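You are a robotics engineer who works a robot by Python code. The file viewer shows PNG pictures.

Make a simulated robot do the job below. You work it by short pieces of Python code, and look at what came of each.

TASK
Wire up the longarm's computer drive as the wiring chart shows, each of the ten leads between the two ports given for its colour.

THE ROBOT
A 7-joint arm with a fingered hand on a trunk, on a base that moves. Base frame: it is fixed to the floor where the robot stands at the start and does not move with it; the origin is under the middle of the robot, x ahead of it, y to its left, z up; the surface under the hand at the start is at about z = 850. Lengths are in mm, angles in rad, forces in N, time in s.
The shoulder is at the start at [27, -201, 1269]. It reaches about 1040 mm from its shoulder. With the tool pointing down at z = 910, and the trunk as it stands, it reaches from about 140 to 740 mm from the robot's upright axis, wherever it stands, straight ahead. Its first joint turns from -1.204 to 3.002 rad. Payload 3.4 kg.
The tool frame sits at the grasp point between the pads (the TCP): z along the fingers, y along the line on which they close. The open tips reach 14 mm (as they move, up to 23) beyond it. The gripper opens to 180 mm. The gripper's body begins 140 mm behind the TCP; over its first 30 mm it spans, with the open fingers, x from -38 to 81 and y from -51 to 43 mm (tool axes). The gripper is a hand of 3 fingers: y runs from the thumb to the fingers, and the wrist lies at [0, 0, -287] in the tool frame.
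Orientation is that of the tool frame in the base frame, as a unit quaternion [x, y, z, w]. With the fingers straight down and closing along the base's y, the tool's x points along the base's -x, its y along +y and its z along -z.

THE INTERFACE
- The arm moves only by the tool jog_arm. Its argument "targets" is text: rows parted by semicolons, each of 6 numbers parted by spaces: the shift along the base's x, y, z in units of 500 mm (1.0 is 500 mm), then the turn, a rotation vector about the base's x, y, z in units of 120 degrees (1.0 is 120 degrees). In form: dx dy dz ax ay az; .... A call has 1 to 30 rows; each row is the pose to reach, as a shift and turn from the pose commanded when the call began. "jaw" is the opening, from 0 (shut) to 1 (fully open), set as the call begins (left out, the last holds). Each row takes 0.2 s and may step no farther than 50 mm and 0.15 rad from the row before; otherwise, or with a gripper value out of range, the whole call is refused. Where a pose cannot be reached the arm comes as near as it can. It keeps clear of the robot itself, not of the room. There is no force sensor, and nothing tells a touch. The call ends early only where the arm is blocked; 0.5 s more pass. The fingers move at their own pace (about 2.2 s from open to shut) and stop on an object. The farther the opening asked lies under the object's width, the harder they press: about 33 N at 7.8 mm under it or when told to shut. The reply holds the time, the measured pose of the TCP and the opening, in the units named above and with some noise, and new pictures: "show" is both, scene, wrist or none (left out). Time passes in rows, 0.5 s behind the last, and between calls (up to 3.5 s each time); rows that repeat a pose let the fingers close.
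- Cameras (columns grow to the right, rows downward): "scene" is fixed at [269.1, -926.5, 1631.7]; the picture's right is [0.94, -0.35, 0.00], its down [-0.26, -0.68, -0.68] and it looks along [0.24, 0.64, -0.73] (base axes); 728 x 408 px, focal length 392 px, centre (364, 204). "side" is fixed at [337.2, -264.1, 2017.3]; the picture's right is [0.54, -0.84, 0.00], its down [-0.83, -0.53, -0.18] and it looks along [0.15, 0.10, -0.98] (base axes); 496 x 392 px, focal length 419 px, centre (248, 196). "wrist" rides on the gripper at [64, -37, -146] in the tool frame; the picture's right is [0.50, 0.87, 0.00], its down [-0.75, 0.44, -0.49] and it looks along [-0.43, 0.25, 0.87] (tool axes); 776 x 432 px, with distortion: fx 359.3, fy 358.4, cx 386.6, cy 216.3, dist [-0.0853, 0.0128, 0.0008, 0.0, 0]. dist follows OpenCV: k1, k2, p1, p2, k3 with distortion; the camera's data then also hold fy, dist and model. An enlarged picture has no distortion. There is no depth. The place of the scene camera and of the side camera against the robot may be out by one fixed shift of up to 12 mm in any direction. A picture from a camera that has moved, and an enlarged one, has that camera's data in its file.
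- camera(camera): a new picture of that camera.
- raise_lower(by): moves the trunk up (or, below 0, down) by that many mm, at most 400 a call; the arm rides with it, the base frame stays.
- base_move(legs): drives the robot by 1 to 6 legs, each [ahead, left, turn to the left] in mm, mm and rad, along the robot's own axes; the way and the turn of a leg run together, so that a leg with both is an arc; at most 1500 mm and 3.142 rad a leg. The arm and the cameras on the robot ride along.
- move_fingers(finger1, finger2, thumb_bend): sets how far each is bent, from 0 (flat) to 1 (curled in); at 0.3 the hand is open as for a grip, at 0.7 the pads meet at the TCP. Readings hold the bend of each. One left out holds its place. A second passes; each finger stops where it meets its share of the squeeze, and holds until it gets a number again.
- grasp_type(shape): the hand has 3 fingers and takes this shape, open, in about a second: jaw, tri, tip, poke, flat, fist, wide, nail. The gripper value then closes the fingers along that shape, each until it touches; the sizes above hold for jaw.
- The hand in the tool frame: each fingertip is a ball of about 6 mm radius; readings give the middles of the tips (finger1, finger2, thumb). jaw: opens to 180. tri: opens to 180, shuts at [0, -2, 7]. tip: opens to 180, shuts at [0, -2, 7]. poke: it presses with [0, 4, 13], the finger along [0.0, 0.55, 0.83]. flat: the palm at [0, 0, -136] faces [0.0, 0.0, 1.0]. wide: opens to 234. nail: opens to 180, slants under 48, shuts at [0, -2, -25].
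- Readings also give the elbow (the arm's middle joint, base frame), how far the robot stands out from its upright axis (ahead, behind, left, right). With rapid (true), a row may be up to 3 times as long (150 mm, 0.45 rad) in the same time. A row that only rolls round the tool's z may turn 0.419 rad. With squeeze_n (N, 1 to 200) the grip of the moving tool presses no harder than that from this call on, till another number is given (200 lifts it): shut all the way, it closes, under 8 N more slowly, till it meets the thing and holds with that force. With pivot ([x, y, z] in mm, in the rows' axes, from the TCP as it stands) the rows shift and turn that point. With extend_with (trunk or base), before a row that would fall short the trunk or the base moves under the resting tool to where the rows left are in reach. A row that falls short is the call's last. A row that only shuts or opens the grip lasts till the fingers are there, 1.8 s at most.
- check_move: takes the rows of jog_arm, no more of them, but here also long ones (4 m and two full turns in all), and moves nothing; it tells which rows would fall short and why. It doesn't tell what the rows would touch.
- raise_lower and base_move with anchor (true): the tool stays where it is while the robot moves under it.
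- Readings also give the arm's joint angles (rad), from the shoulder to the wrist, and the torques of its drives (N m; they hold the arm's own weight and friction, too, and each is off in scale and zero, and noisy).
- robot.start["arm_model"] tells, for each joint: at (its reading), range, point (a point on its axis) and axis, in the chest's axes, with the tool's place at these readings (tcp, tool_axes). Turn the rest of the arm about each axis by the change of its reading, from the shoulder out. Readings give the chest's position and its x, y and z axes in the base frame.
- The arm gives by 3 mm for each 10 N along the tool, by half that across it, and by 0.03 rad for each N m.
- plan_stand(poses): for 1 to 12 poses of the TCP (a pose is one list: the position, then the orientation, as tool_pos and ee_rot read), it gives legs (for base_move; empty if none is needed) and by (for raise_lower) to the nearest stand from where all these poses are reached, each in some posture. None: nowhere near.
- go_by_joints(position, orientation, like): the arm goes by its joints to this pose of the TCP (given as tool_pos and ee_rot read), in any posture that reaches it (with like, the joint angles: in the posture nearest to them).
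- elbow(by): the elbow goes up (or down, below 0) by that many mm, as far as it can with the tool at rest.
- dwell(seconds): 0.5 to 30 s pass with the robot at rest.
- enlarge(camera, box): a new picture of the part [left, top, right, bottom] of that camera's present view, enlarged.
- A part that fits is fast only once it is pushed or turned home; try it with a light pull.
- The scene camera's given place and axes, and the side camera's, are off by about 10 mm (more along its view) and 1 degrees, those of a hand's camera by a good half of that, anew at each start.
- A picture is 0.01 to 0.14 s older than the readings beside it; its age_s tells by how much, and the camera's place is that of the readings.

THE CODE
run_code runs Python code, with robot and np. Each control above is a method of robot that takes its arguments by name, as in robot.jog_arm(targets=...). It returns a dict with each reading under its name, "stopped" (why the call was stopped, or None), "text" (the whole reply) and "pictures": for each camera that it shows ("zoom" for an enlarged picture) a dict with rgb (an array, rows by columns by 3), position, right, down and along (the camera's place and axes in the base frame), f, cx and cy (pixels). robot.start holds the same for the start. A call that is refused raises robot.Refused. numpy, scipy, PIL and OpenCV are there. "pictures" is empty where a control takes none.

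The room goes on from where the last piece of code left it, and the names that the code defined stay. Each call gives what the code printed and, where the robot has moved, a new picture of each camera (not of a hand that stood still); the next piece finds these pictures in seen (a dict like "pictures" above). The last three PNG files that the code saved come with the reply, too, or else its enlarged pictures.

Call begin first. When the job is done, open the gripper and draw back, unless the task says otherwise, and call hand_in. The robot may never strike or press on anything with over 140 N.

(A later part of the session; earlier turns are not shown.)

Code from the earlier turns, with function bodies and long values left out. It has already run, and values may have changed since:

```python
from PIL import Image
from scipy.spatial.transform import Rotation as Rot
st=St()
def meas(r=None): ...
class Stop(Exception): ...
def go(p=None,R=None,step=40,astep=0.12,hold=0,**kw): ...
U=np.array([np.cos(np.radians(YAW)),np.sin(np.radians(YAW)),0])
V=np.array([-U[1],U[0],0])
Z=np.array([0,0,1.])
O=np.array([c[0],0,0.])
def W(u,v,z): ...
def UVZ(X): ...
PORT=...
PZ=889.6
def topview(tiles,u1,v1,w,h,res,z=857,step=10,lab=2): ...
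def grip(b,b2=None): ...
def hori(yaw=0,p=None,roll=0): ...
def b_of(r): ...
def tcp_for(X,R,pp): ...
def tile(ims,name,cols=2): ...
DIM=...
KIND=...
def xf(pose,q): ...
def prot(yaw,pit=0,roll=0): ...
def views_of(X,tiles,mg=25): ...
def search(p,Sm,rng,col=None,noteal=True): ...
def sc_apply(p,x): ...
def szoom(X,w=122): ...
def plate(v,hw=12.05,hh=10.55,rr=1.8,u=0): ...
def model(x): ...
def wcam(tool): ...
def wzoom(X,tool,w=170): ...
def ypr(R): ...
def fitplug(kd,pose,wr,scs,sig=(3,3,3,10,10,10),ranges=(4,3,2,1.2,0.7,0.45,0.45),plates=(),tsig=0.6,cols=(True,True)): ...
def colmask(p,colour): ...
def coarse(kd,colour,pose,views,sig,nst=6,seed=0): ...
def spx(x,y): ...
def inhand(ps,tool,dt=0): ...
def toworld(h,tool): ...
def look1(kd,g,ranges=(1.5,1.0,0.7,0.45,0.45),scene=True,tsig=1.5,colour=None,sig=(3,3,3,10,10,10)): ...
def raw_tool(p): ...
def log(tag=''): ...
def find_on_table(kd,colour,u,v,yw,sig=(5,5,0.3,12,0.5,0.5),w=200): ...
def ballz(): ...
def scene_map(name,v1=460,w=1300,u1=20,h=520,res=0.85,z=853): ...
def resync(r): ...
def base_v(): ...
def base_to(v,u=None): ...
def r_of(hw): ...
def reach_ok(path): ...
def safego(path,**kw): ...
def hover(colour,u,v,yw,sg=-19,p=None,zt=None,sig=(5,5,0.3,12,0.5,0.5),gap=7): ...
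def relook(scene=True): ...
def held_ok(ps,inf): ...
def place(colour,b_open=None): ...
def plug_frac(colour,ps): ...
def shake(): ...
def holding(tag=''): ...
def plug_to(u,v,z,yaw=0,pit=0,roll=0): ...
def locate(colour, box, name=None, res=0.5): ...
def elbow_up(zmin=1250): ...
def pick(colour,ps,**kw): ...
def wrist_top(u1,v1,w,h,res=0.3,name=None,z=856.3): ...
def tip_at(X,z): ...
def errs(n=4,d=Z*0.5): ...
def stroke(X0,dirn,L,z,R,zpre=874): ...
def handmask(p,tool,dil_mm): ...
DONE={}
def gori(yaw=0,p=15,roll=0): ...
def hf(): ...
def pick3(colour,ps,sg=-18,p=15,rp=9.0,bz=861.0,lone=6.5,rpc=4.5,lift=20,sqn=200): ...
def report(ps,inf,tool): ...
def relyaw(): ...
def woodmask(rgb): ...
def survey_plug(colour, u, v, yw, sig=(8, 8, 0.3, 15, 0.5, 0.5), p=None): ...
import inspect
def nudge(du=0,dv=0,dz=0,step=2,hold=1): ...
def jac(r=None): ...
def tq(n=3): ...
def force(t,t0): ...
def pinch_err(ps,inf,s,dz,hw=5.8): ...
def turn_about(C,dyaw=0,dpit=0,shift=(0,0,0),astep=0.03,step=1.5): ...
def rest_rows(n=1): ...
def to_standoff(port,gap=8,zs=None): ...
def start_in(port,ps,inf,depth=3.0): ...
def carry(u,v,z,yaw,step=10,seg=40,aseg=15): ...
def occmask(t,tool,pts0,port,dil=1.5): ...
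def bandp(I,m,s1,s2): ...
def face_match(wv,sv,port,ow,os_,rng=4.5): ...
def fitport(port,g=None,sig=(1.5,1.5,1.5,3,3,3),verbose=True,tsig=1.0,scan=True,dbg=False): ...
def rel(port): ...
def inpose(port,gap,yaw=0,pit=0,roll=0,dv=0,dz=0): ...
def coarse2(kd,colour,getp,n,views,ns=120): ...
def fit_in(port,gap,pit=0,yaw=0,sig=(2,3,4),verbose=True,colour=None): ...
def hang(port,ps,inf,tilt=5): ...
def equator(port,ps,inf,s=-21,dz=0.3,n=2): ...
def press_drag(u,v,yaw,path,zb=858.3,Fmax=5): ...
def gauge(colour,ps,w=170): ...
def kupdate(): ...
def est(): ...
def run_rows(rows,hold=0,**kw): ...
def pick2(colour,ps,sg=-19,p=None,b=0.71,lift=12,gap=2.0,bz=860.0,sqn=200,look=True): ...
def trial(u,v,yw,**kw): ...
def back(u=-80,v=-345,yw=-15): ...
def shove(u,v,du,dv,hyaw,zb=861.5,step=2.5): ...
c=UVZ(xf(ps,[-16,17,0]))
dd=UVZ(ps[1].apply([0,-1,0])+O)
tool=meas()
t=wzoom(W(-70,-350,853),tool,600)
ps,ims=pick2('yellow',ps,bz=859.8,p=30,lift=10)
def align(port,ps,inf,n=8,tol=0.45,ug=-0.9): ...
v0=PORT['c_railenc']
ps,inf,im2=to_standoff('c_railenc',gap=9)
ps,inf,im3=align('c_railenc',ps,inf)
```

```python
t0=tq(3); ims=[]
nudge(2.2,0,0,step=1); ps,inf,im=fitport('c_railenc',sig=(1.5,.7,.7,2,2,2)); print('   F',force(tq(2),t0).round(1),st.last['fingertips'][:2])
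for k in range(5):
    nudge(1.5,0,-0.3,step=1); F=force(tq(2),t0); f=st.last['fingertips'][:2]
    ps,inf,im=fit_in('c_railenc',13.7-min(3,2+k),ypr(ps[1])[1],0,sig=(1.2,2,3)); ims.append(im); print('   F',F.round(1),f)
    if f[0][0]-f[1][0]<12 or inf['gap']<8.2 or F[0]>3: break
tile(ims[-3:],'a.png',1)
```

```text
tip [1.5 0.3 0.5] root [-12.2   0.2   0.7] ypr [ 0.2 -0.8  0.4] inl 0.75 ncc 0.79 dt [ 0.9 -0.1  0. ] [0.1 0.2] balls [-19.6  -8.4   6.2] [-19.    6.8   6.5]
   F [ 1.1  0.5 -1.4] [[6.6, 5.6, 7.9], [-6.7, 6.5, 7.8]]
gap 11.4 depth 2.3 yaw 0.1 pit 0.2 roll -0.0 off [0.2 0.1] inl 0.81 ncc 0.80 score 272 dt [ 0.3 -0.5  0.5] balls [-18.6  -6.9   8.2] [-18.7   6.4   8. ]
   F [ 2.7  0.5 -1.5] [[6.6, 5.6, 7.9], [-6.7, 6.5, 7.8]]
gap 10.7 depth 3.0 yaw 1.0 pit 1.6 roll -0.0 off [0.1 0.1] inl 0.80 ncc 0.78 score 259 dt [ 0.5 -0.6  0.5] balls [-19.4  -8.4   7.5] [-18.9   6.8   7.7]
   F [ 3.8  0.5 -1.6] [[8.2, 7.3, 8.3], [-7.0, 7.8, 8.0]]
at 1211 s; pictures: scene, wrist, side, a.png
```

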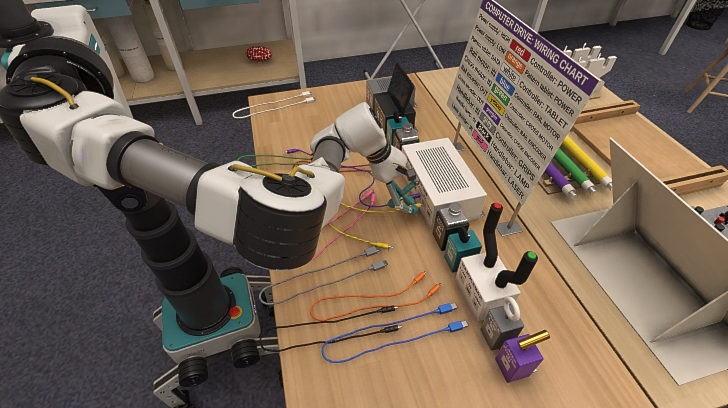

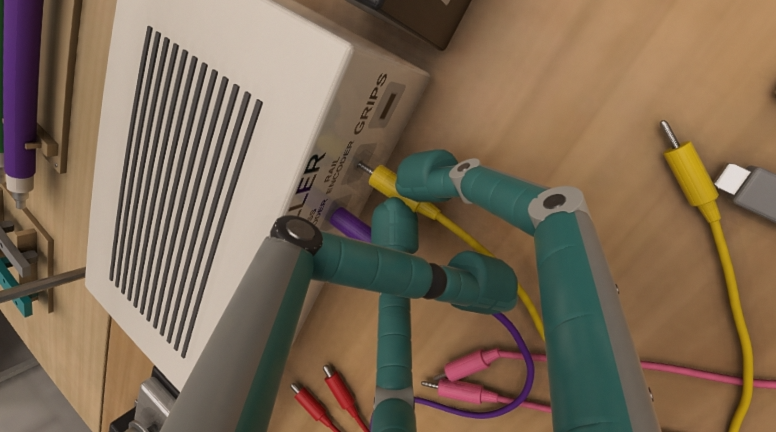

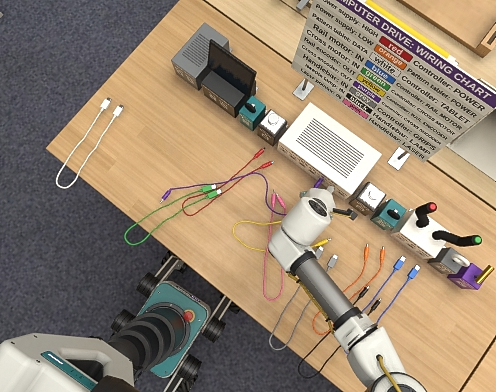

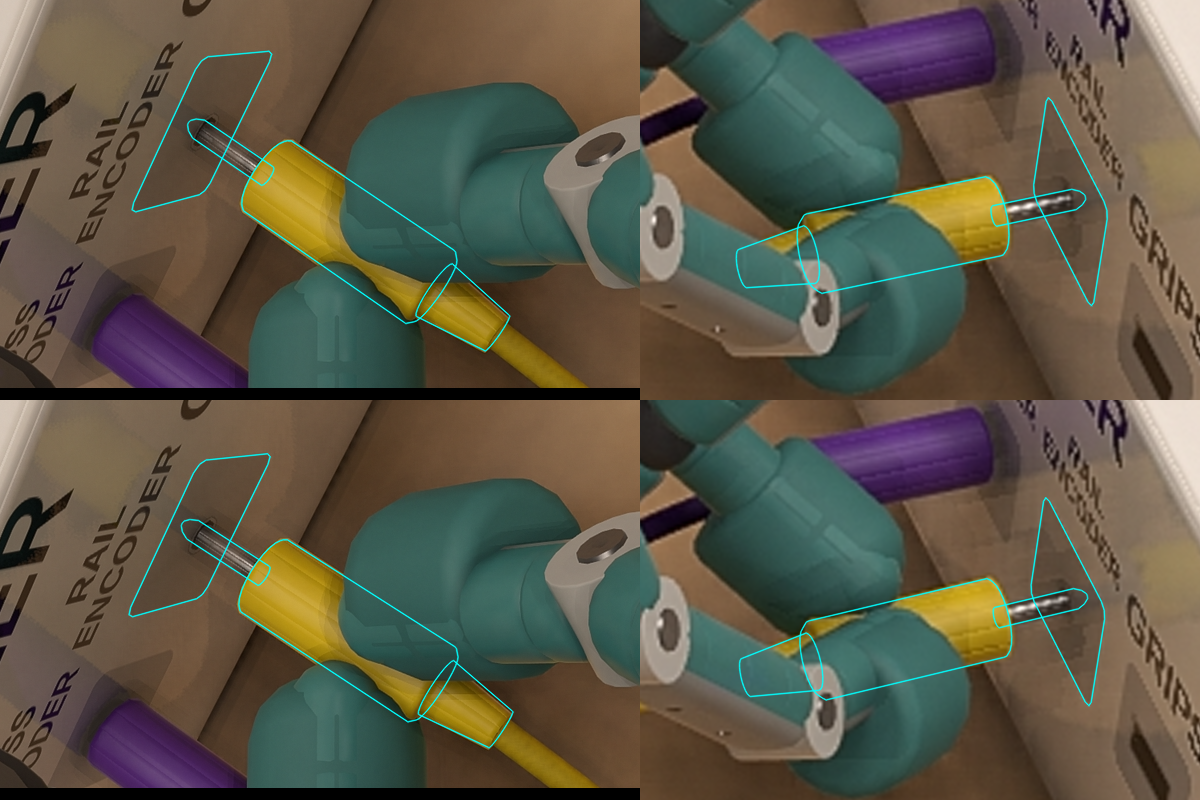

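```python
ims=[]
for k in range(5):
    nudge(1.5,0,0,step=1); F=force(tq(2),t0); f=st.last['fingertips'][:2]
    ps,inf,im=fit_in('c_railenc',inf['gap']-0.5,inf['pit']+(5 if f[0][0]-f[1][0]<12 else 0),0,sig=(1.2,2,3)); ims.append(im); print('   F',F.round(1),f)
    if f[0][0]-f[1][0]<12 or inf['gap']<7.5: break
tile(ims[-3:],'a.png',1)
```

```text
gap 10.0 depth 3.7 yaw 0.9 pit 2.6 roll -0.0 off [0.2 0.1] inl 0.81 ncc 0.76 score 256 dt [ 1.3 -0.9  0.6] balls [-20.1  -7.7   7.4] [-19.    5.9   7.4]
   F [ 4.6  0.7 -1. ] [[7.7, 8.9, 7.7], [-6.0, 8.8, 7.9]]
gap 10.0 depth 3.7 yaw 0.8 pit 2.6 roll -0.0 off [0.1 0. ] inl 0.80 ncc 0.77 score 259 dt [ 1.4 -0.9  0.6] balls [-20.1  -7.7   7.4] [-19.    5.9   7.4]
   F [ 4.7  0.7 -1.7] [[7.7, 8.9, 7.7], [-6.0, 8.8, 7.9]]
gap 9.4 depth 4.3 yaw -0.0 pit 4.9 roll -0.0 off [0.1 0. ] inl 0.76 ncc 0.76 score 252 dt [ 1.  -0.1  0.9] balls [-19.   -7.9   8.3] [-19.3   6.7   7.4]
   F [ 5.6  0.9 -1.7] [[7.7, 8.9, 7.7], [-6.9, 10.4, 8.2]]
gap 9.1 depth 4.6 yaw -0.2 pit 6.7 roll -0.0 off [0.1 0.1] inl 0.78 ncc 0.76 score 233 dt [ 0.8 -0.4  0.7] balls [-17.8  -8.4   8.5] [-18.3   6.6   8. ]
   F [ 7.1  0.9 -1.6] [[8.1, 9.0, 8.1], [-6.9, 10.4, 8.2]]
gap 6.8 depth 6.9 yaw -0.3 pit 5.1 roll -0.0 off [0.1 0. ] inl 0.79 ncc 0.76 score 239 dt [ 0.5 -0.7  0.4] balls [-18.3  -8.5   8.8] [-18.8   6.5   8.2]
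   F [ 5.6  0.4 -1.4] [[8.1, 9.0, 8.1], [-6.9, 10.4, 8.2]]
at 1217 s; pictures: scene, wrist, side, a.png
```

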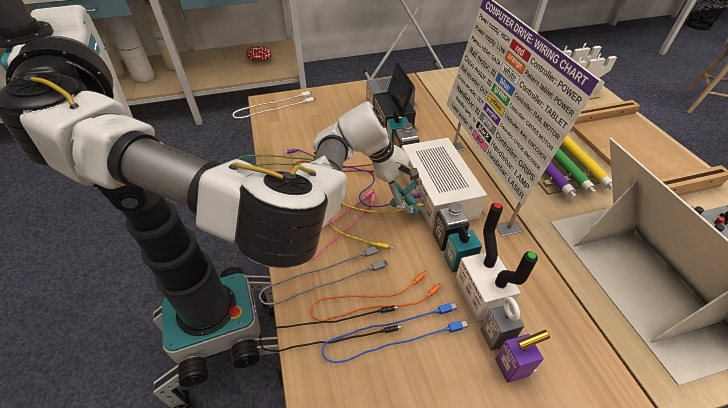

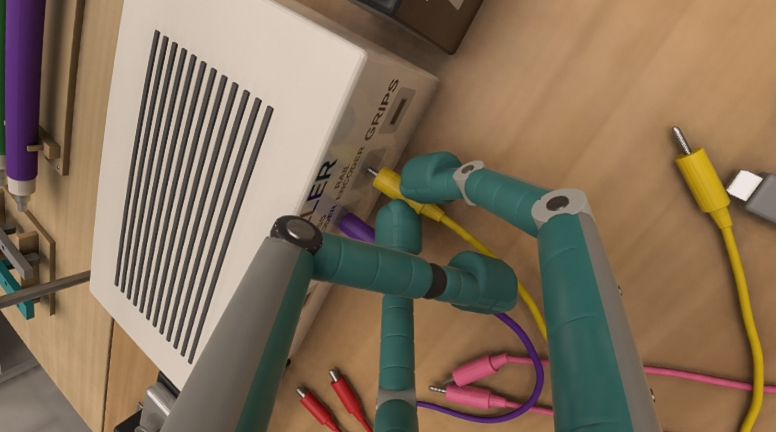

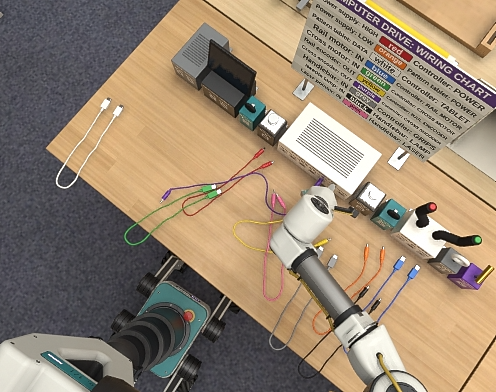

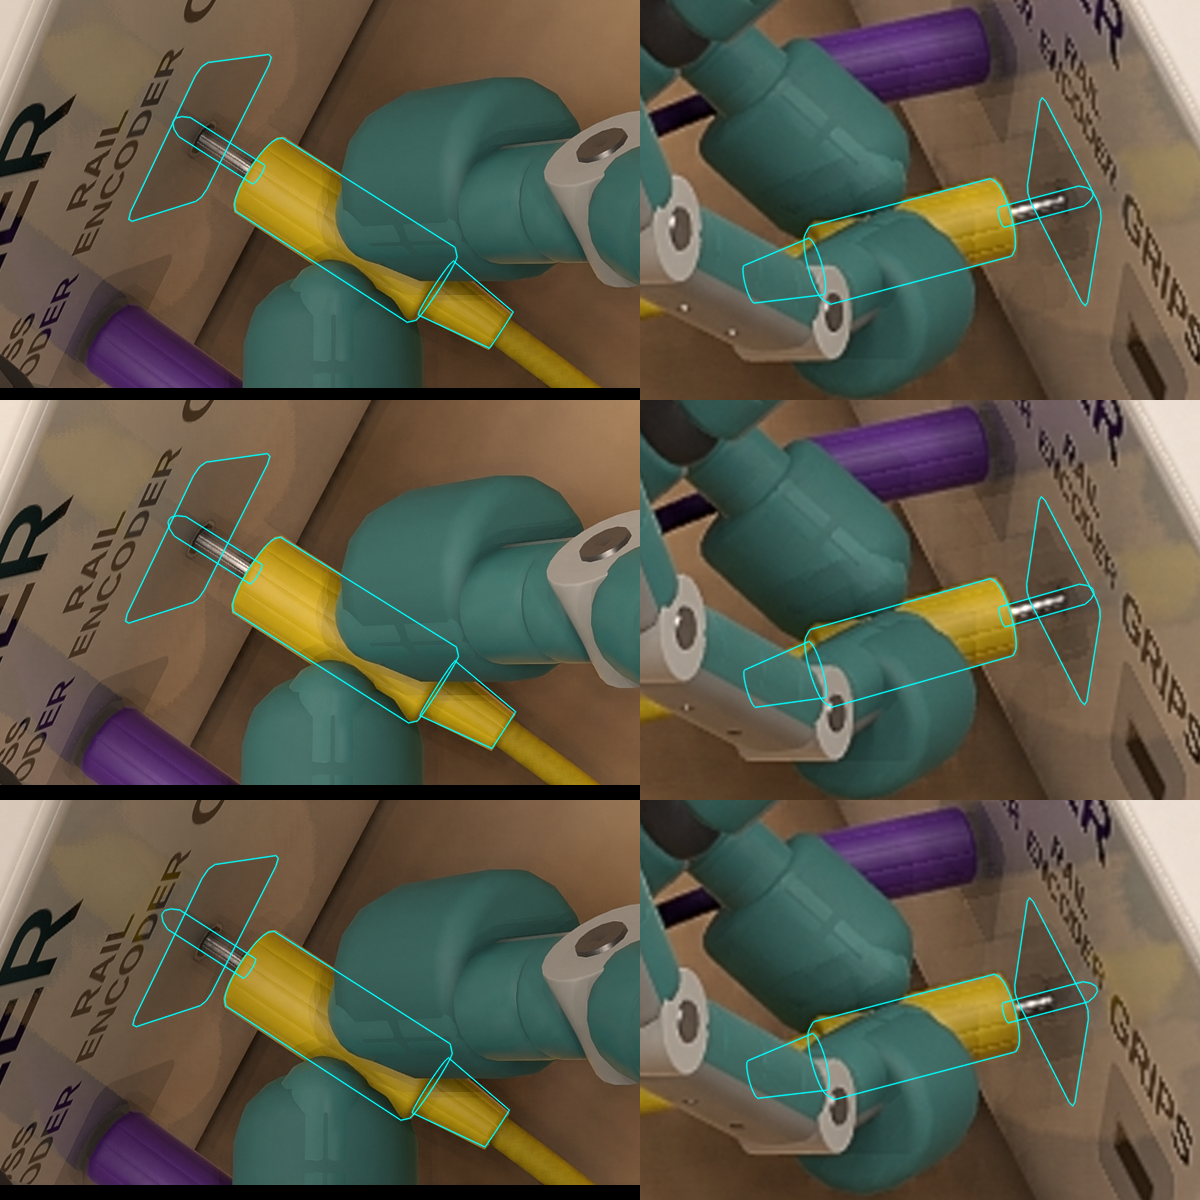

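```python
def release_in(port,inf,gapr=3.5):
    d=DIM[KIND[st.colour]]; nudge(-2.5,0,0,step=2.5,hold=0)
    grip(b_of(r_of(d['hw'])+gapr)); st.last=robot.dwell(seconds=0.5)
    return fit_in(port,inf['gap'],inf['pit']+1,0,sig=(1.2,2,3))
def equator(port,ps,inf,s=-21,dz=0.3,n=3,p=18):
    d=DIM[KIND[st.colour]]
    R=hori(np.clip(inf['yaw'],-5,5),p+inf['pit']); pp=np.array([0,(d['hw']+5.2)/0.866*0.5,7.0])
    for k in range(n):
        e=meas()[0]+inf['dt']-st.p; tgt=xf(ps,[s,0,dz+(3 if k==0 else 0)])-R.apply(pp)-e
        if k>1 and np.linalg.norm((tgt-st.p)*[.4,1,1])<0.9: break
        go(tgt,R,step=2,astep=0.04,hold=1)
        ps,inf,im=fit_in(port,inf['gap'],inf['pit'],inf['yaw'],sig=(1,2,2))
    return ps,inf,im
def push_home(port,ps,inf,b=0.735,Fmax=16,extra=13,up=0.12):
    C=W(0,PORT[port],PZ); t0=tq(3); grip(b); f=st.last['fingertips'][:2]; print('  closed',f,force(tq(1),t0).round(1))
    if f[0][0]-f[1][0]<15: raise Stop('pinch missed')
    if abs(inf['pit'])>1.5 or abs(inf['yaw'])>1.5: turn_about(C,-np.clip(inf['yaw'],-5,5),-inf['pit'],(1.5,0,0.2))
    tot=inf['gap']+extra; done=0; Fs=[]; P0=est()
    while done<tot-0.01:
        du=min(3.0,tot-done); nudge(du,0,up*du if (not Fs or Fs[-1][0]<9) else 0,step=1.5,hold=0); done+=du; F=force(tq(2),t0); Fs.append(F); f=st.last['fingertips'][:2]
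        print('  %.0f F'%done,F.round(1),f,'adv %.1f'%((est()-P0)@U))
        if F[0]>Fmax or f[0][0]-f[1][0]<14: break
        c=-np.sign(F[1:])*np.clip((np.abs(F[1:])-2.0)*0.4,0,1)
        if np.abs(c).max()>0.2: nudge(0,c[0],c[1],hold=0)
    return t0
def let_go(port,t0,pull=True):
    d=DIM[KIND[st.colour]]; F=force(tq(1),t0)
    for k in range(7):
        du=float(np.clip((F[0]+(3 if pull else -3))*0.55,1.5,5)); nudge(-du,0,-0.15*du,step=2.5,hold=0); F=force(tq(2),t0)
        if F[0]<(-2.2 if pull else 4): break
    print('  pull',F.round(1))
    grip(b_of(r_of(d['hw'])+3.5)); go(st.p+Z*16-U*3,step=4); go(st.p-U*15+Z*8,hori(0,22),step=6,hold=1)
    return fit_in(port,0.3,0,0,sig=(1.5,1.5,1.5))
ps,inf,im0=release_in('c_railenc',inf)
if inf['score']<150: raise Stop('lost')
ps,inf,im1=equator('c_railenc',ps,inf)
t0=push_home('c_railenc',ps,inf); s1=szoom(W(-10,v0,PZ))
ps,inf,im2=let_go('c_railenc',t0)
tile([im0,im1,im2],'a.png',1)
```

```text
gap 6.9 depth 6.8 yaw -1.2 pit 4.3 roll -0.0 off [0. 0.] inl 0.85 ncc 0.74 score 625 dt [ 1.1 -2.   0.4] balls [-19.8 -15.4   8.1] [-17.9  15.6  10.1]
gap 6.8 depth 6.9 yaw -1.3 pit 4.4 roll 0.0 off [0.1 0. ] inl 0.88 ncc 0.72 score 708 dt [0.7 0.1 1. ] balls [-23.8 -14.4   2.4] [-22.8  16.6   4.2]
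gap 6.9 depth 6.8 yaw -0.8 pit 3.7 roll 0.0 off [ 0. -0.] inl 0.85 ncc 0.69 score 771 dt [ 0.5 -0.8  0.5] balls [-24.  -14.4  -1.6] [-23.9  14.7  -1. ]
  closed [[0.6, 3.6, 4.1], [-11.3, 3.6, 6.9]] [0.3 4.3 6.9]
Traceback (most recent call last):
  File "code121", line 37, in <module>
    t0=push_home('c_railenc',ps,inf); s1=szoom(W(-10,v0,PZ))
  File "code121", line 16, in push_home
    if f[0][0]-f[1][0]<15: raise Stop('pinch missed')
                           ^^^^^^^^^^^^^^^^^^^^^^^^^^
Stop: pinch missed
at 1224 s; pictures: scene, wrist, side, 2079_zoom.png, 2081_zoom.png, 2082_zoom.png
```

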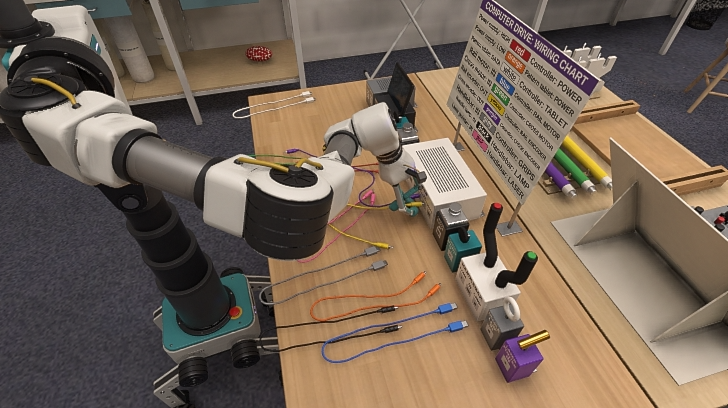

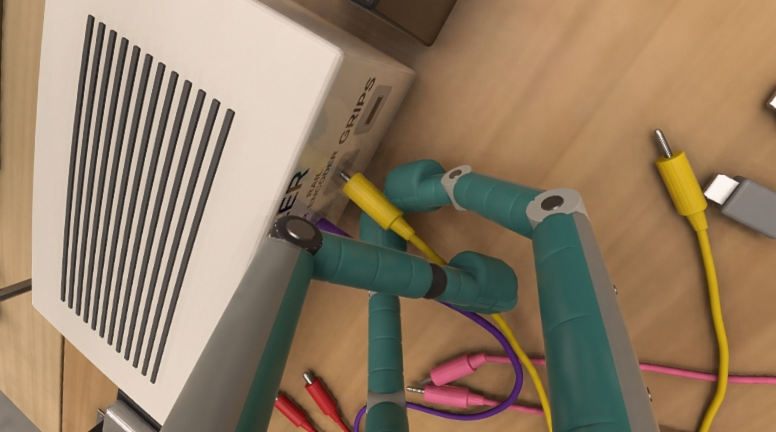

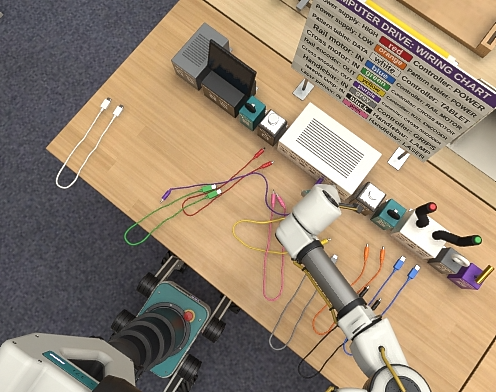

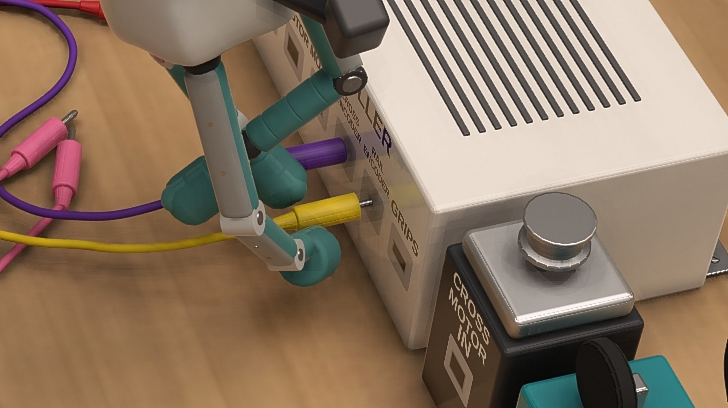

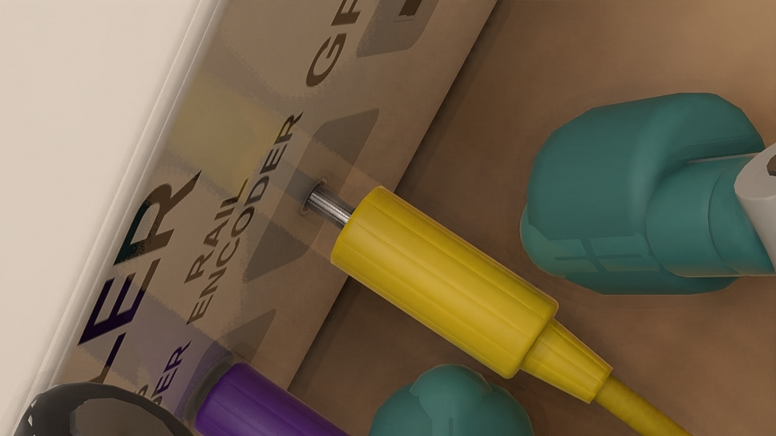

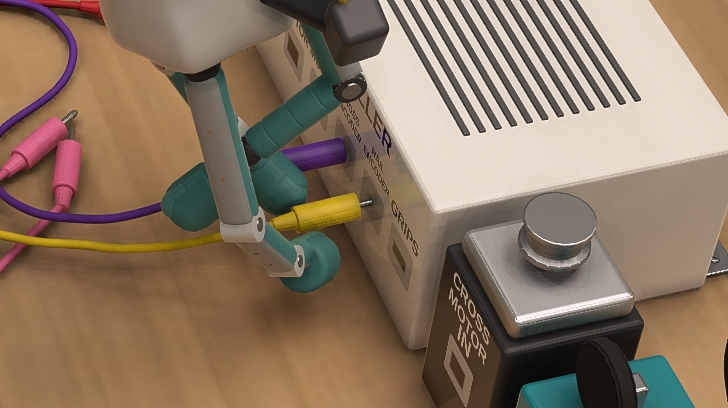

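```python
grip(b_of(17.5)); st.last=robot.dwell(seconds=0.5)
ps,inf,im0=fit_in('c_railenc',7.5,2,-2,sig=(2,4,5))
tile([im0],'a.png',1)
```

```text
gap 6.9 depth 6.8 yaw -1.9 pit 4.6 roll 0.0 off [ 0.2 -0. ] inl 0.84 ncc 0.71 score 769 dt [ 0.5 -0.9  0.9] balls [-24.4 -15.   -1.8] [-23.5  14.4  -2.6]
at 1226 s; pictures: scene, wrist, side, a.png
```

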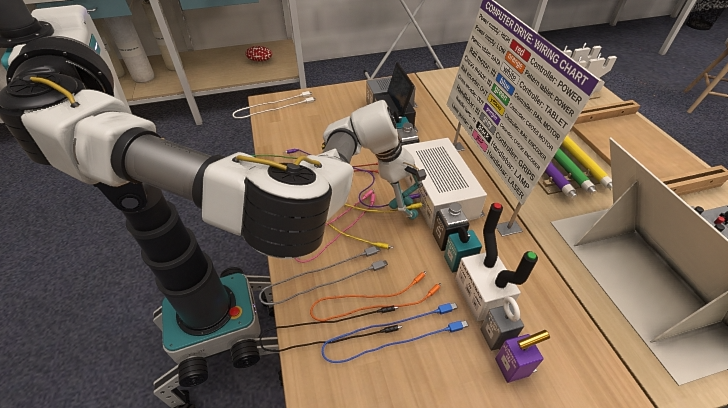

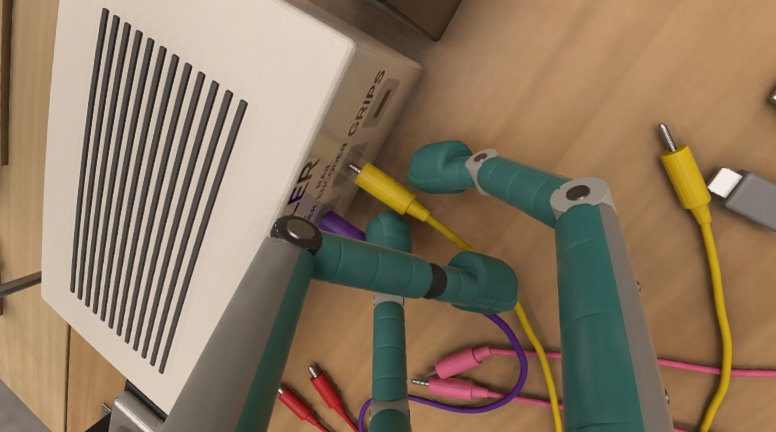

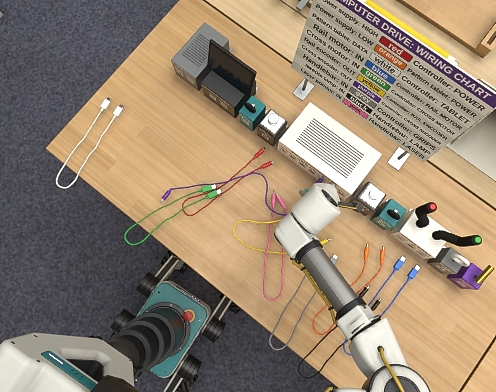

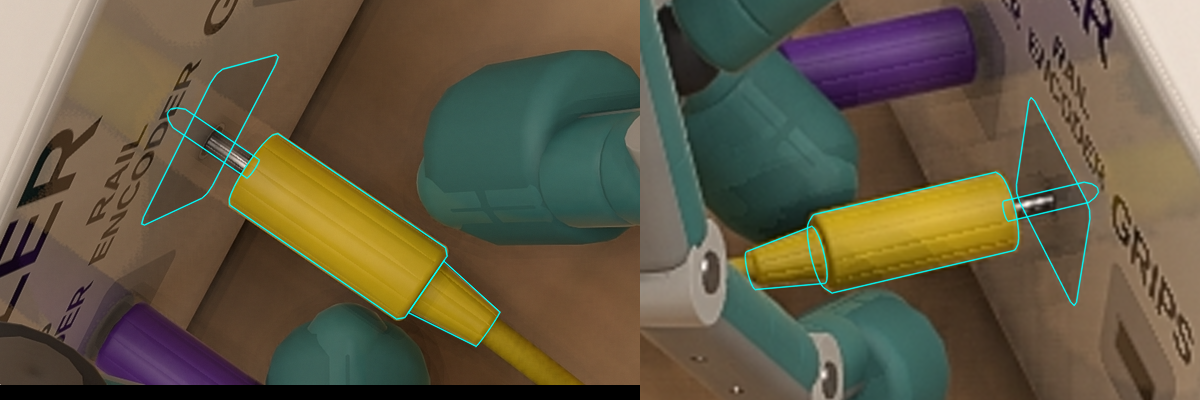

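```python
src=inspect.getsource(fit_in).replace("w0=wv['position']+dt; wv['position']=w0; ray_=(C-w0)/np.linalg.norm(C-w0);","ray_=(C-wv['position'])/np.linalg.norm(C-wv['position']); dt=dt+ray_*((est()-tool[0])@ray_); w0=wv['position']+dt; wv['position']=w0;").replace("[.15,.2,.6]","[.15,.2,.2]")
SRC={'fit_in':src}; exec(src)
def equator(port,ps,inf,s=-21,dz=1.6,n=5,p=18):
    d=DIM[KIND[st.colour]]
    R=hori(np.clip(inf['yaw'],-5,5),p+inf['pit']); pp=np.array([0,(d['hw']+5.2)/0.866*0.5,7.0]); im=None
    for k in range(n):
        e=meas()[0]+inf['dt']-st.p; dl=xf(ps,[s,0,dz])-R.apply(pp)-e-st.p; q=UVZ(dl+O)
        if k>0 and abs(q[0])<2 and abs(q[1])<1.0 and abs(q[2])<0.6: break
        if k==0 and q[2]<-3: dl=dl+Z*1.5
        elif k>0: dl=dl*0.75
        go(st.p+dl,R,step=2,astep=0.04,hold=1)
        ps,inf,im=fit_in(port,inf['gap'],inf['pit'],inf['yaw'],sig=(1,2,2))
    print('  residual',UVZ(xf(ps,[s,0,dz])-R.apply(pp)-meas()[0]-inf['dt']+O).round(1))
    return ps,inf,im
ps,inf,im1=equator('c_railenc',ps,inf)
t0=push_home('c_railenc',ps,inf,b=0.72); s1=szoom(W(-10,v0,PZ))
ps,inf,im2=let_go('c_railenc',t0)
tile([im1,im2],'a.png',1)
```

```text
gap 7.1 depth 6.6 yaw -1.6 pit 3.6 roll 0.0 off [0.1 0. ] inl 0.81 ncc 0.71 score 749 dt [ 1.4 -0.7  0.3] balls [-22.5 -14.1  -1.2] [-22.   16.5  -0.3]
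gap 7.0 depth 6.7 yaw -1.7 pit 3.7 roll 0.0 off [0.1 0. ] inl 0.80 ncc 0.72 score 741 dt [ 0.8 -0.1 -0.2] balls [-23.3 -14.6   0.4] [-23.4  15.6   1.3]
  residual [ 0.2  0.1 -0.2]
  closed [[11.8, 1.2, 7.7], [-5.8, 2.1, 6.2]] [ 5.1 -0.2 -0.7]
  3 F [ 8.9 -2.2 -0.3] [[12.9, 4.7, 9.1], [-6.1, 3.6, 6.2]] adv 2.1
  6 F [11.  -2.  -0.8] [[12.9, 4.7, 9.1], [-5.2, 7.0, 5.2]] adv 5.3
  9 F [12.5 -2.2 -2.2] [[13.1, 2.8, 7.9], [-3.9, 10.0, 5.6]] adv 8.6
  12 F [12.7 -1.9 -2.1] [[13.1, 2.8, 7.9], [-3.8, 11.4, 6.3]] adv 9.9
  15 F [12.5 -2.1 -4.3] [[11.6, 2.6, 7.6], [-4.8, 10.8, 4.0]] adv 12.0
  18 F [14.7 -1.7 -4.1] [[11.6, 2.6, 7.6], [-2.5, 13.1, 4.7]] adv 15.1
  20 F [10.8  0.8 -1.6] [[9.0, 0.5, 7.1], [-7.9, 0.5, 5.5]] adv 19.4
  pull [-2.4 -3.8  0.3]
gap 6.4 depth 7.3 yaw 0.1 pit 2.5 roll -0.0 off [-0.  -0.1] inl 0.81 ncc 0.72 score 132 dt [ 1.4 -0.3  0.2] balls [-23.7 -14.9  27.8] [-24.8  16.2  27.2]
at 1247 s; pictures: scene, wrist, side, a.png
```

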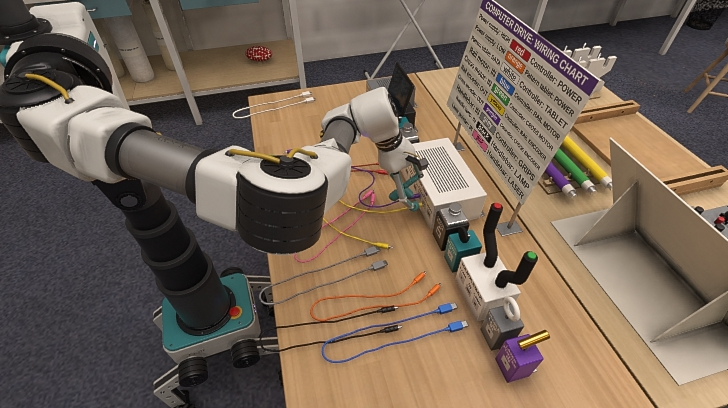

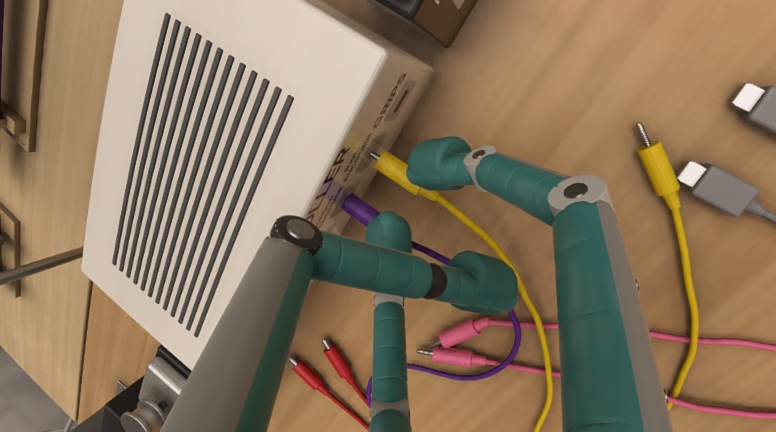

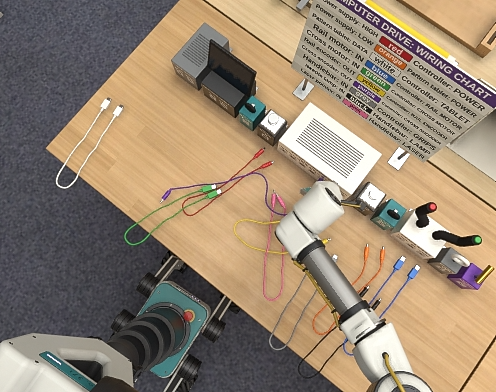

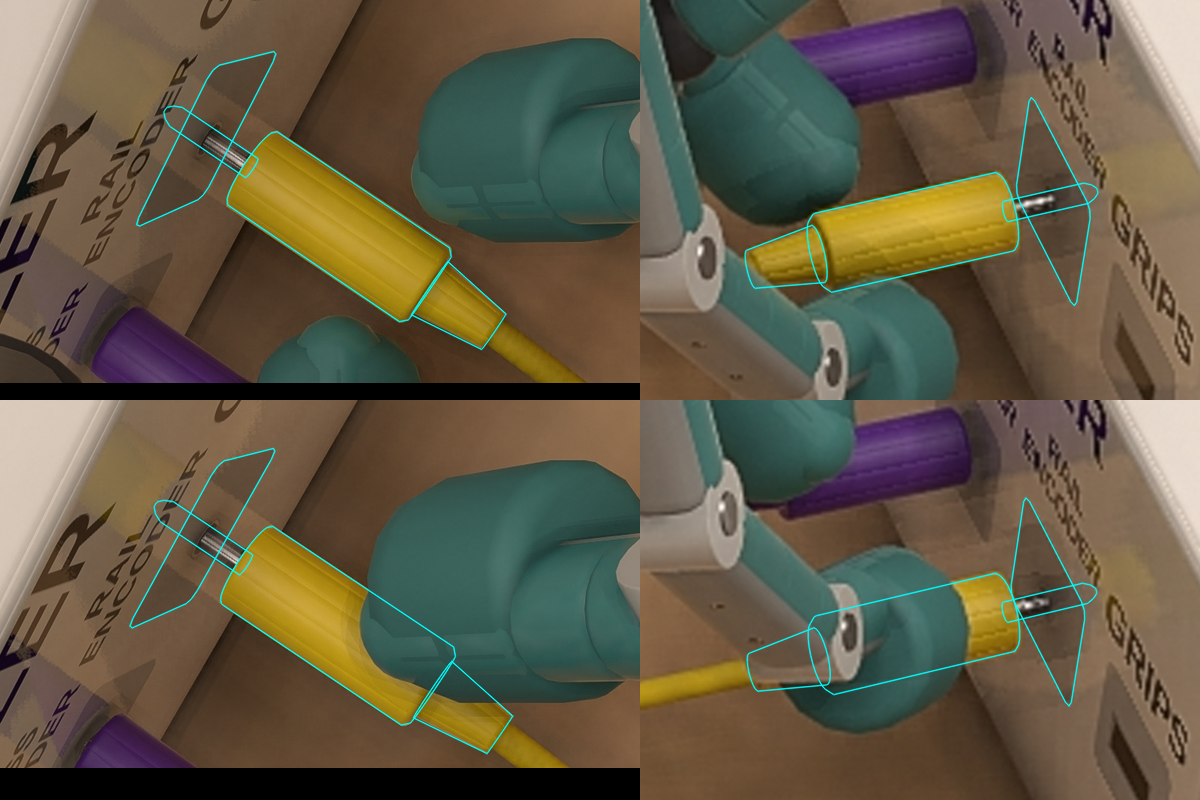

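```python
def push_vis(port,ps,inf,b=0.71,Fmax=16,nmax=12,closed=False,t0=None,s=-21):
    C=W(0,PORT[port],PZ); ims=[]
    if not closed:
        t0=tq(3); grip(b); f=st.last['fingertips'][:2]; print('  closed',f,force(tq(1),t0).round(1))
        if f[0][0]-f[1][0]<14: raise Stop('pinch missed')
        ps,inf,im=fit_in(port,inf['gap'],inf['pit'],inf['yaw'],sig=(1,3,3))
    stuck=0; home=0
    for k in range(nmax):
        g0=inf['gap']; y,p_=inf['yaw'],inf['pit']; L=g0-np.mean([q[0] for q in inf['balls']]); big=max(abs(y),abs(p_))>2.2 and g0>1.2
        du=1.0 if big else 2.5
        if g0>1.2: turn_about(C,0,-0.5*p_ if abs(p_)>2 else 0,(du,L*np.radians(y)*0.9,L*np.radians(p_)*(0.45 if abs(p_)>2 else 0.9)+0.12*du),step=1.5)
        else: nudge(2.0,0,0,step=1)
        F=force(tq(2),t0); f=st.last['fingertips'][:2]
        ps,inf,im=fit_in(port,max(0.2,g0-0.6),0.3*p_,0.3*y,sig=(1.3,2,2)); ims.append(im); print('     F',F.round(1),f)
        sb=np.mean([q[0] for q in inf['balls']])
        if inf['gap']<0.7: home+=1
        if home>=2 or F[0]>Fmax or f[0][0]-f[1][0]<14 or sb>-10: break
    return ps,inf,ims,t0
grip(b_of(17.5)); nudge(-5,0,0,step=3)
ps,inf,im=fit_in('c_railenc',6.4,3,0)
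ps,inf,im1=equator('c_railenc',ps,inf,s=-22,p=20)
ps,inf,ims,t0=push_vis('c_railenc',ps,inf)
tile([im1]+ims[-2:],'a.png',1)
```

```text
gap 6.4 depth 7.3 yaw 0.2 pit 2.6 roll -0.0 off [ 0.1 -0. ] inl 0.88 ncc 0.73 score 323 dt [ 1.6 -0.6  1.2] balls [-28.4 -15.9  26.9] [-29.5  15.2  26.3]
gap 6.2 depth 7.5 yaw -0.4 pit 3.4 roll 0.0 off [ 0.2 -0.1] inl 0.88 ncc 0.72 score 713 dt [1.2 0.  1.1] balls [-24.8 -16.8   4.5] [-26.2  14.3   3.8]
gap 6.2 depth 7.5 yaw -0.3 pit 3.0 roll -0.0 off [ 0.1 -0. ] inl 0.86 ncc 0.71 score 722 dt [ 1.   0.1 -0. ] balls [-23.1 -15.6   1.8] [-24.4  15.5   1.1]
gap 6.3 depth 7.4 yaw -0.1 pit 2.6 roll 0.0 off [ 0.1 -0. ] inl 0.87 ncc 0.71 score 745 dt [0.9 0.  0.3] balls [-23.2 -16.    1.4] [-24.5  15.1   0.8]
gap 6.3 depth 7.4 yaw -0.0 pit 2.5 roll 0.0 off [ 0. -0.] inl 0.88 ncc 0.69 score 771 dt [ 1.7 -0.7  0.4] balls [-23.2 -16.8   0.6] [-24.4  14.3  -0. ]
  residual [-0.2  0.9 -0.1]
  closed [[8.4, 3.0, 7.5], [-9.7, 3.2, 7.2]] [ 4.3  0.1 -0. ]
gap 6.2 depth 7.5 yaw -2.0 pit 4.3 roll 0.0 off [0.1 0. ] inl 0.85 ncc 0.69 score 568 dt [ 0.4 -0.1 -0.3] balls [-20.3  -9.8   1.9] [-21.1   8.2   2.2]
gap 6.0 depth 7.7 yaw -2.0 pit 1.1 roll 0.0 off [0.2 0.1] inl 0.84 ncc 0.64 score 524 dt [ 1.  -0.2  0.6] balls [-20.4  -9.5   1.4] [-21.1   8.8   0.9]
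     F [4.7 0.1 0.8] [[8.0, 4.1, 7.8], [-10.3, 4.3, 8.3]]
gap 5.7 depth 8.0 yaw -0.1 pit 1.3 roll 0.0 off [0. 0.] inl 0.84 ncc 0.64 score 504 dt [ 0.5 -0.5 -0.2] balls [-20.   -9.6   2. ] [-20.1   8.9   0.5]
     F [6.6 0.1 0.2] [[7.8, 4.5, 7.2], [-10.7, 5.0, 8.7]]
gap 5.2 depth 8.5 yaw -1.5 pit 2.7 roll 0.0 off [0.1 0. ] inl 0.83 ncc 0.58 score 491 dt [ 1.3  0.4 -0.7] balls [-19.6 -10.2   1.3] [-19.7   9.1  -0.5]
     F [ 9.   0.3 -0.7] [[8.2, 5.8, 8.0], [-11.1, 5.9, 10.0]]
gap 4.8 depth 8.9 yaw -1.6 pit 1.6 roll 0.0 off [0.1 0.1] inl 0.84 ncc 0.53 score 464 dt [1.7 0.3 0.4] balls [-19.1 -10.3   1.8] [-20.6   9.    0.4]
     F [ 8.4 -0.1  0.9] [[8.2, 5.8, 8.0], [-11.2, 7.1, 9.2]]
gap 4.5 depth 9.2 yaw -0.6 pit 1.5 roll 0.0 off [0.  0.1] inl 0.80 ncc 0.53 score 450 dt [2.3 0.  0.3] balls [-19.2  -9.8   1.8] [-20.    8.4   0. ]
     F [10.3  0.1  0.4] [[7.5, 6.9, 7.6], [-10.7, 7.9, 9.3]]
gap 3.7 depth 10.0 yaw -0.4 pit 1.5 roll 0.0 off [0.  0.1] inl 0.80 ncc 0.46 score 410 dt [-0.  -1.5 -0.1] balls [-19.  -10.9   1.7] [-20.2   8.5   0.3]
     F [12.5 -0.2  1. ] [[8.6, 8.7, 8.0], [-10.8, 10.1, 9.1]]
gap 1.1 depth 12.6 yaw -0.7 pit 0.3 roll 0.0 off [0.1 0.1] inl 0.77 ncc 0.49 score 412 dt [-0.2  0.3 -1. ] balls [-20.  -10.2   2.8] [-20.6   8.2   1.1]
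     F [ 9.5 -0.7  2.5] [[7.6, 9.3, 7.5], [-10.8, 10.1, 9.1]]
gap -0.1 depth 13.8 yaw -0.4 pit 0.4 roll 0.0 off [0.2 0.1] inl 0.79 ncc 0.46 score 420 dt [ 1.5 -0.4 -0.5] balls [-19.7 -10.3   2.8] [-20.2   8.1   1.1]
     F [11.8 -0.2  1.9] [[7.6, 9.3, 7.5], [-10.8, 10.1, 9.1]]
gap -0.2 depth 13.9 yaw -0.6 pit 0.5 roll 0.0 off [0.1 0.1] inl 0.79 ncc 0.47 score 397 dt [ 0.5  0.6 -0.3] balls [-19.   -9.6   0.9] [-20.1   9.1   1.3]
     F [13.5 -0.2  2.4] [[7.2, 10.6, 9.1], [-11.6, 11.2, 8.6]]
at 1267 s; pictures: scene, wrist, side, a.png
```

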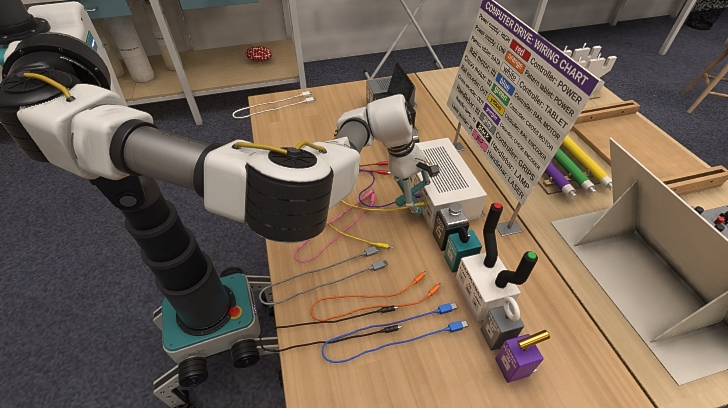

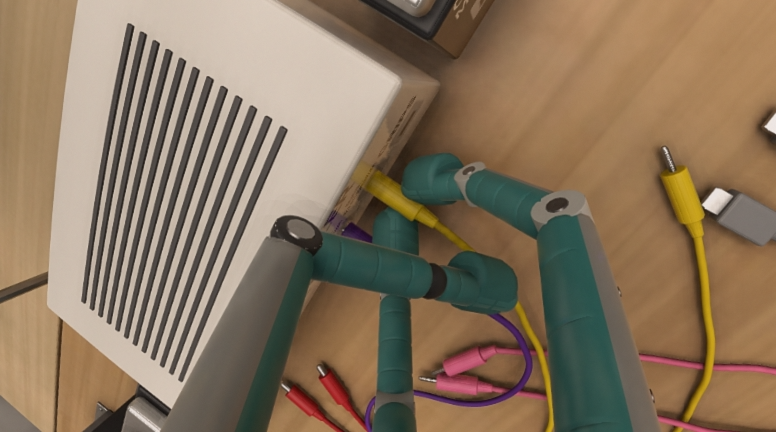

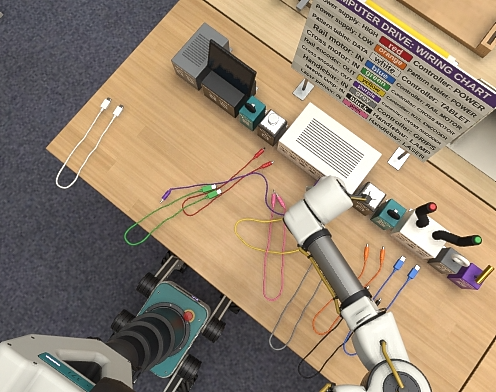

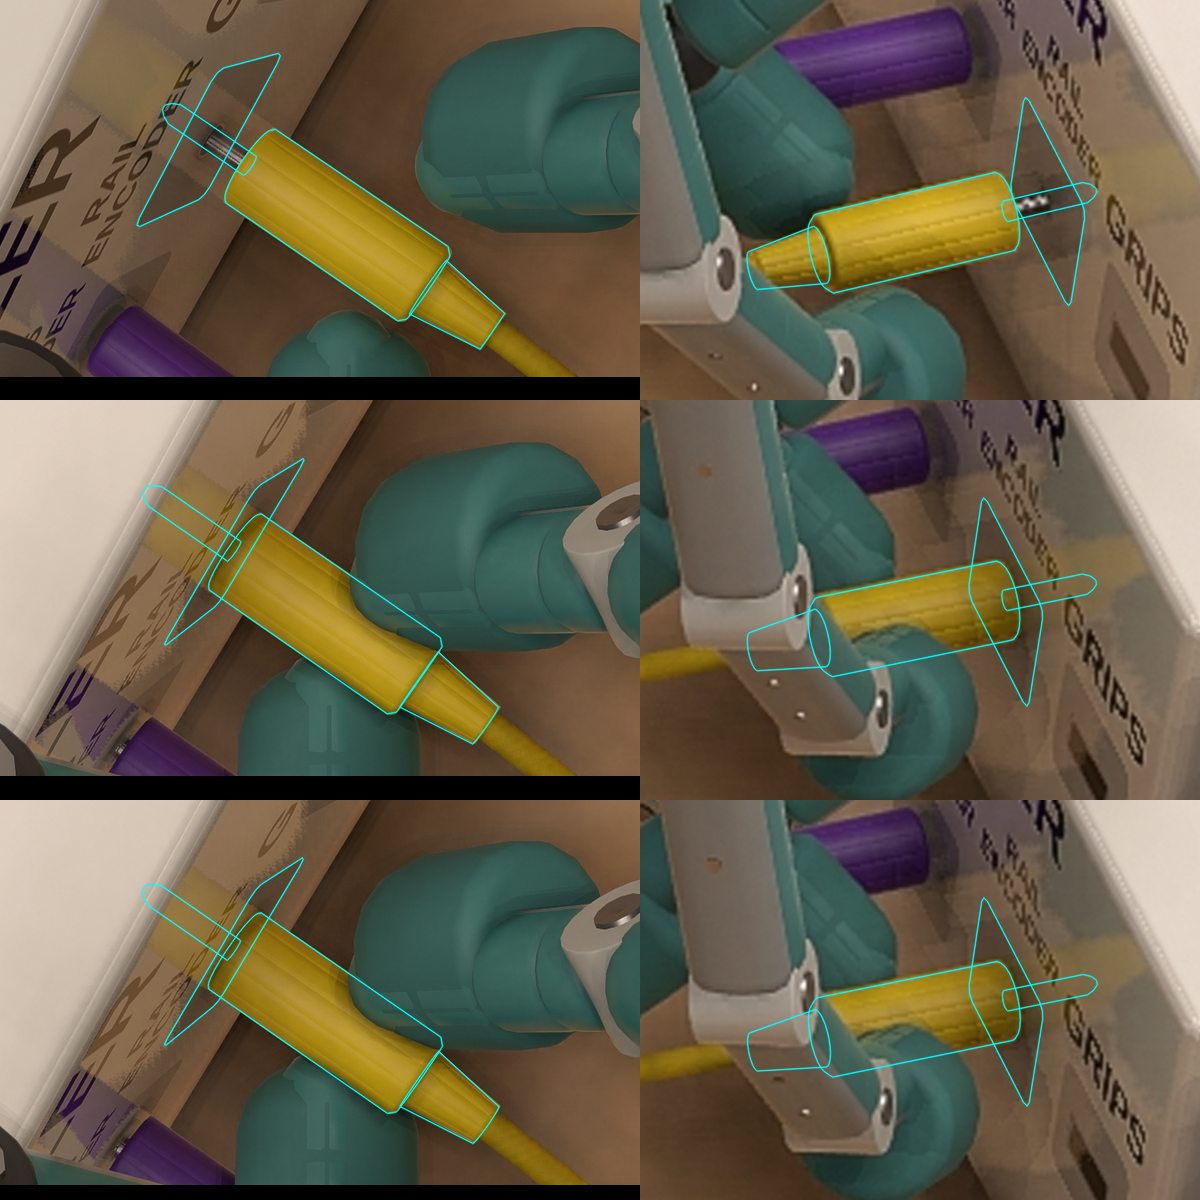

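```python
ps,inf,im=let_go('c_railenc',t0); DONE['c_railenc']='yellow'
go(st.p+V*33-U*8+Z*4,step=8,hold=1)
ps2,inf2,im2=fit_in('c_crossenc',0.5,0,0,sig=(1.5,1.5,1.5),colour='purple')
tile([im,im2,np.hstack([st.wv['rgb'][:408],st.sv['rgb']])],'a.png',1)
```

```text
pull [-2.9 -1.5  3.6]
gap 0.2 depth 13.5 yaw 0.9 pit -0.3 roll -0.0 off [0.  0.1] inl 0.90 ncc 0.78 score 677 dt [ 1.7 -1.1  0.1] balls [-45.9 -18.4  27.7] [-45.2  12.9  27.5]
gap 1.1 depth 12.6 yaw -0.1 pit 0.4 roll -0.0 off [ 0.1 -0. ] inl 0.91 ncc 0.76 score 612 dt [0.  0.2 0.5] balls [-51.2 -19.5  31.4] [-51.   11.8  31.2]
at 1278 s; pictures: scene, wrist, side, a.png
```

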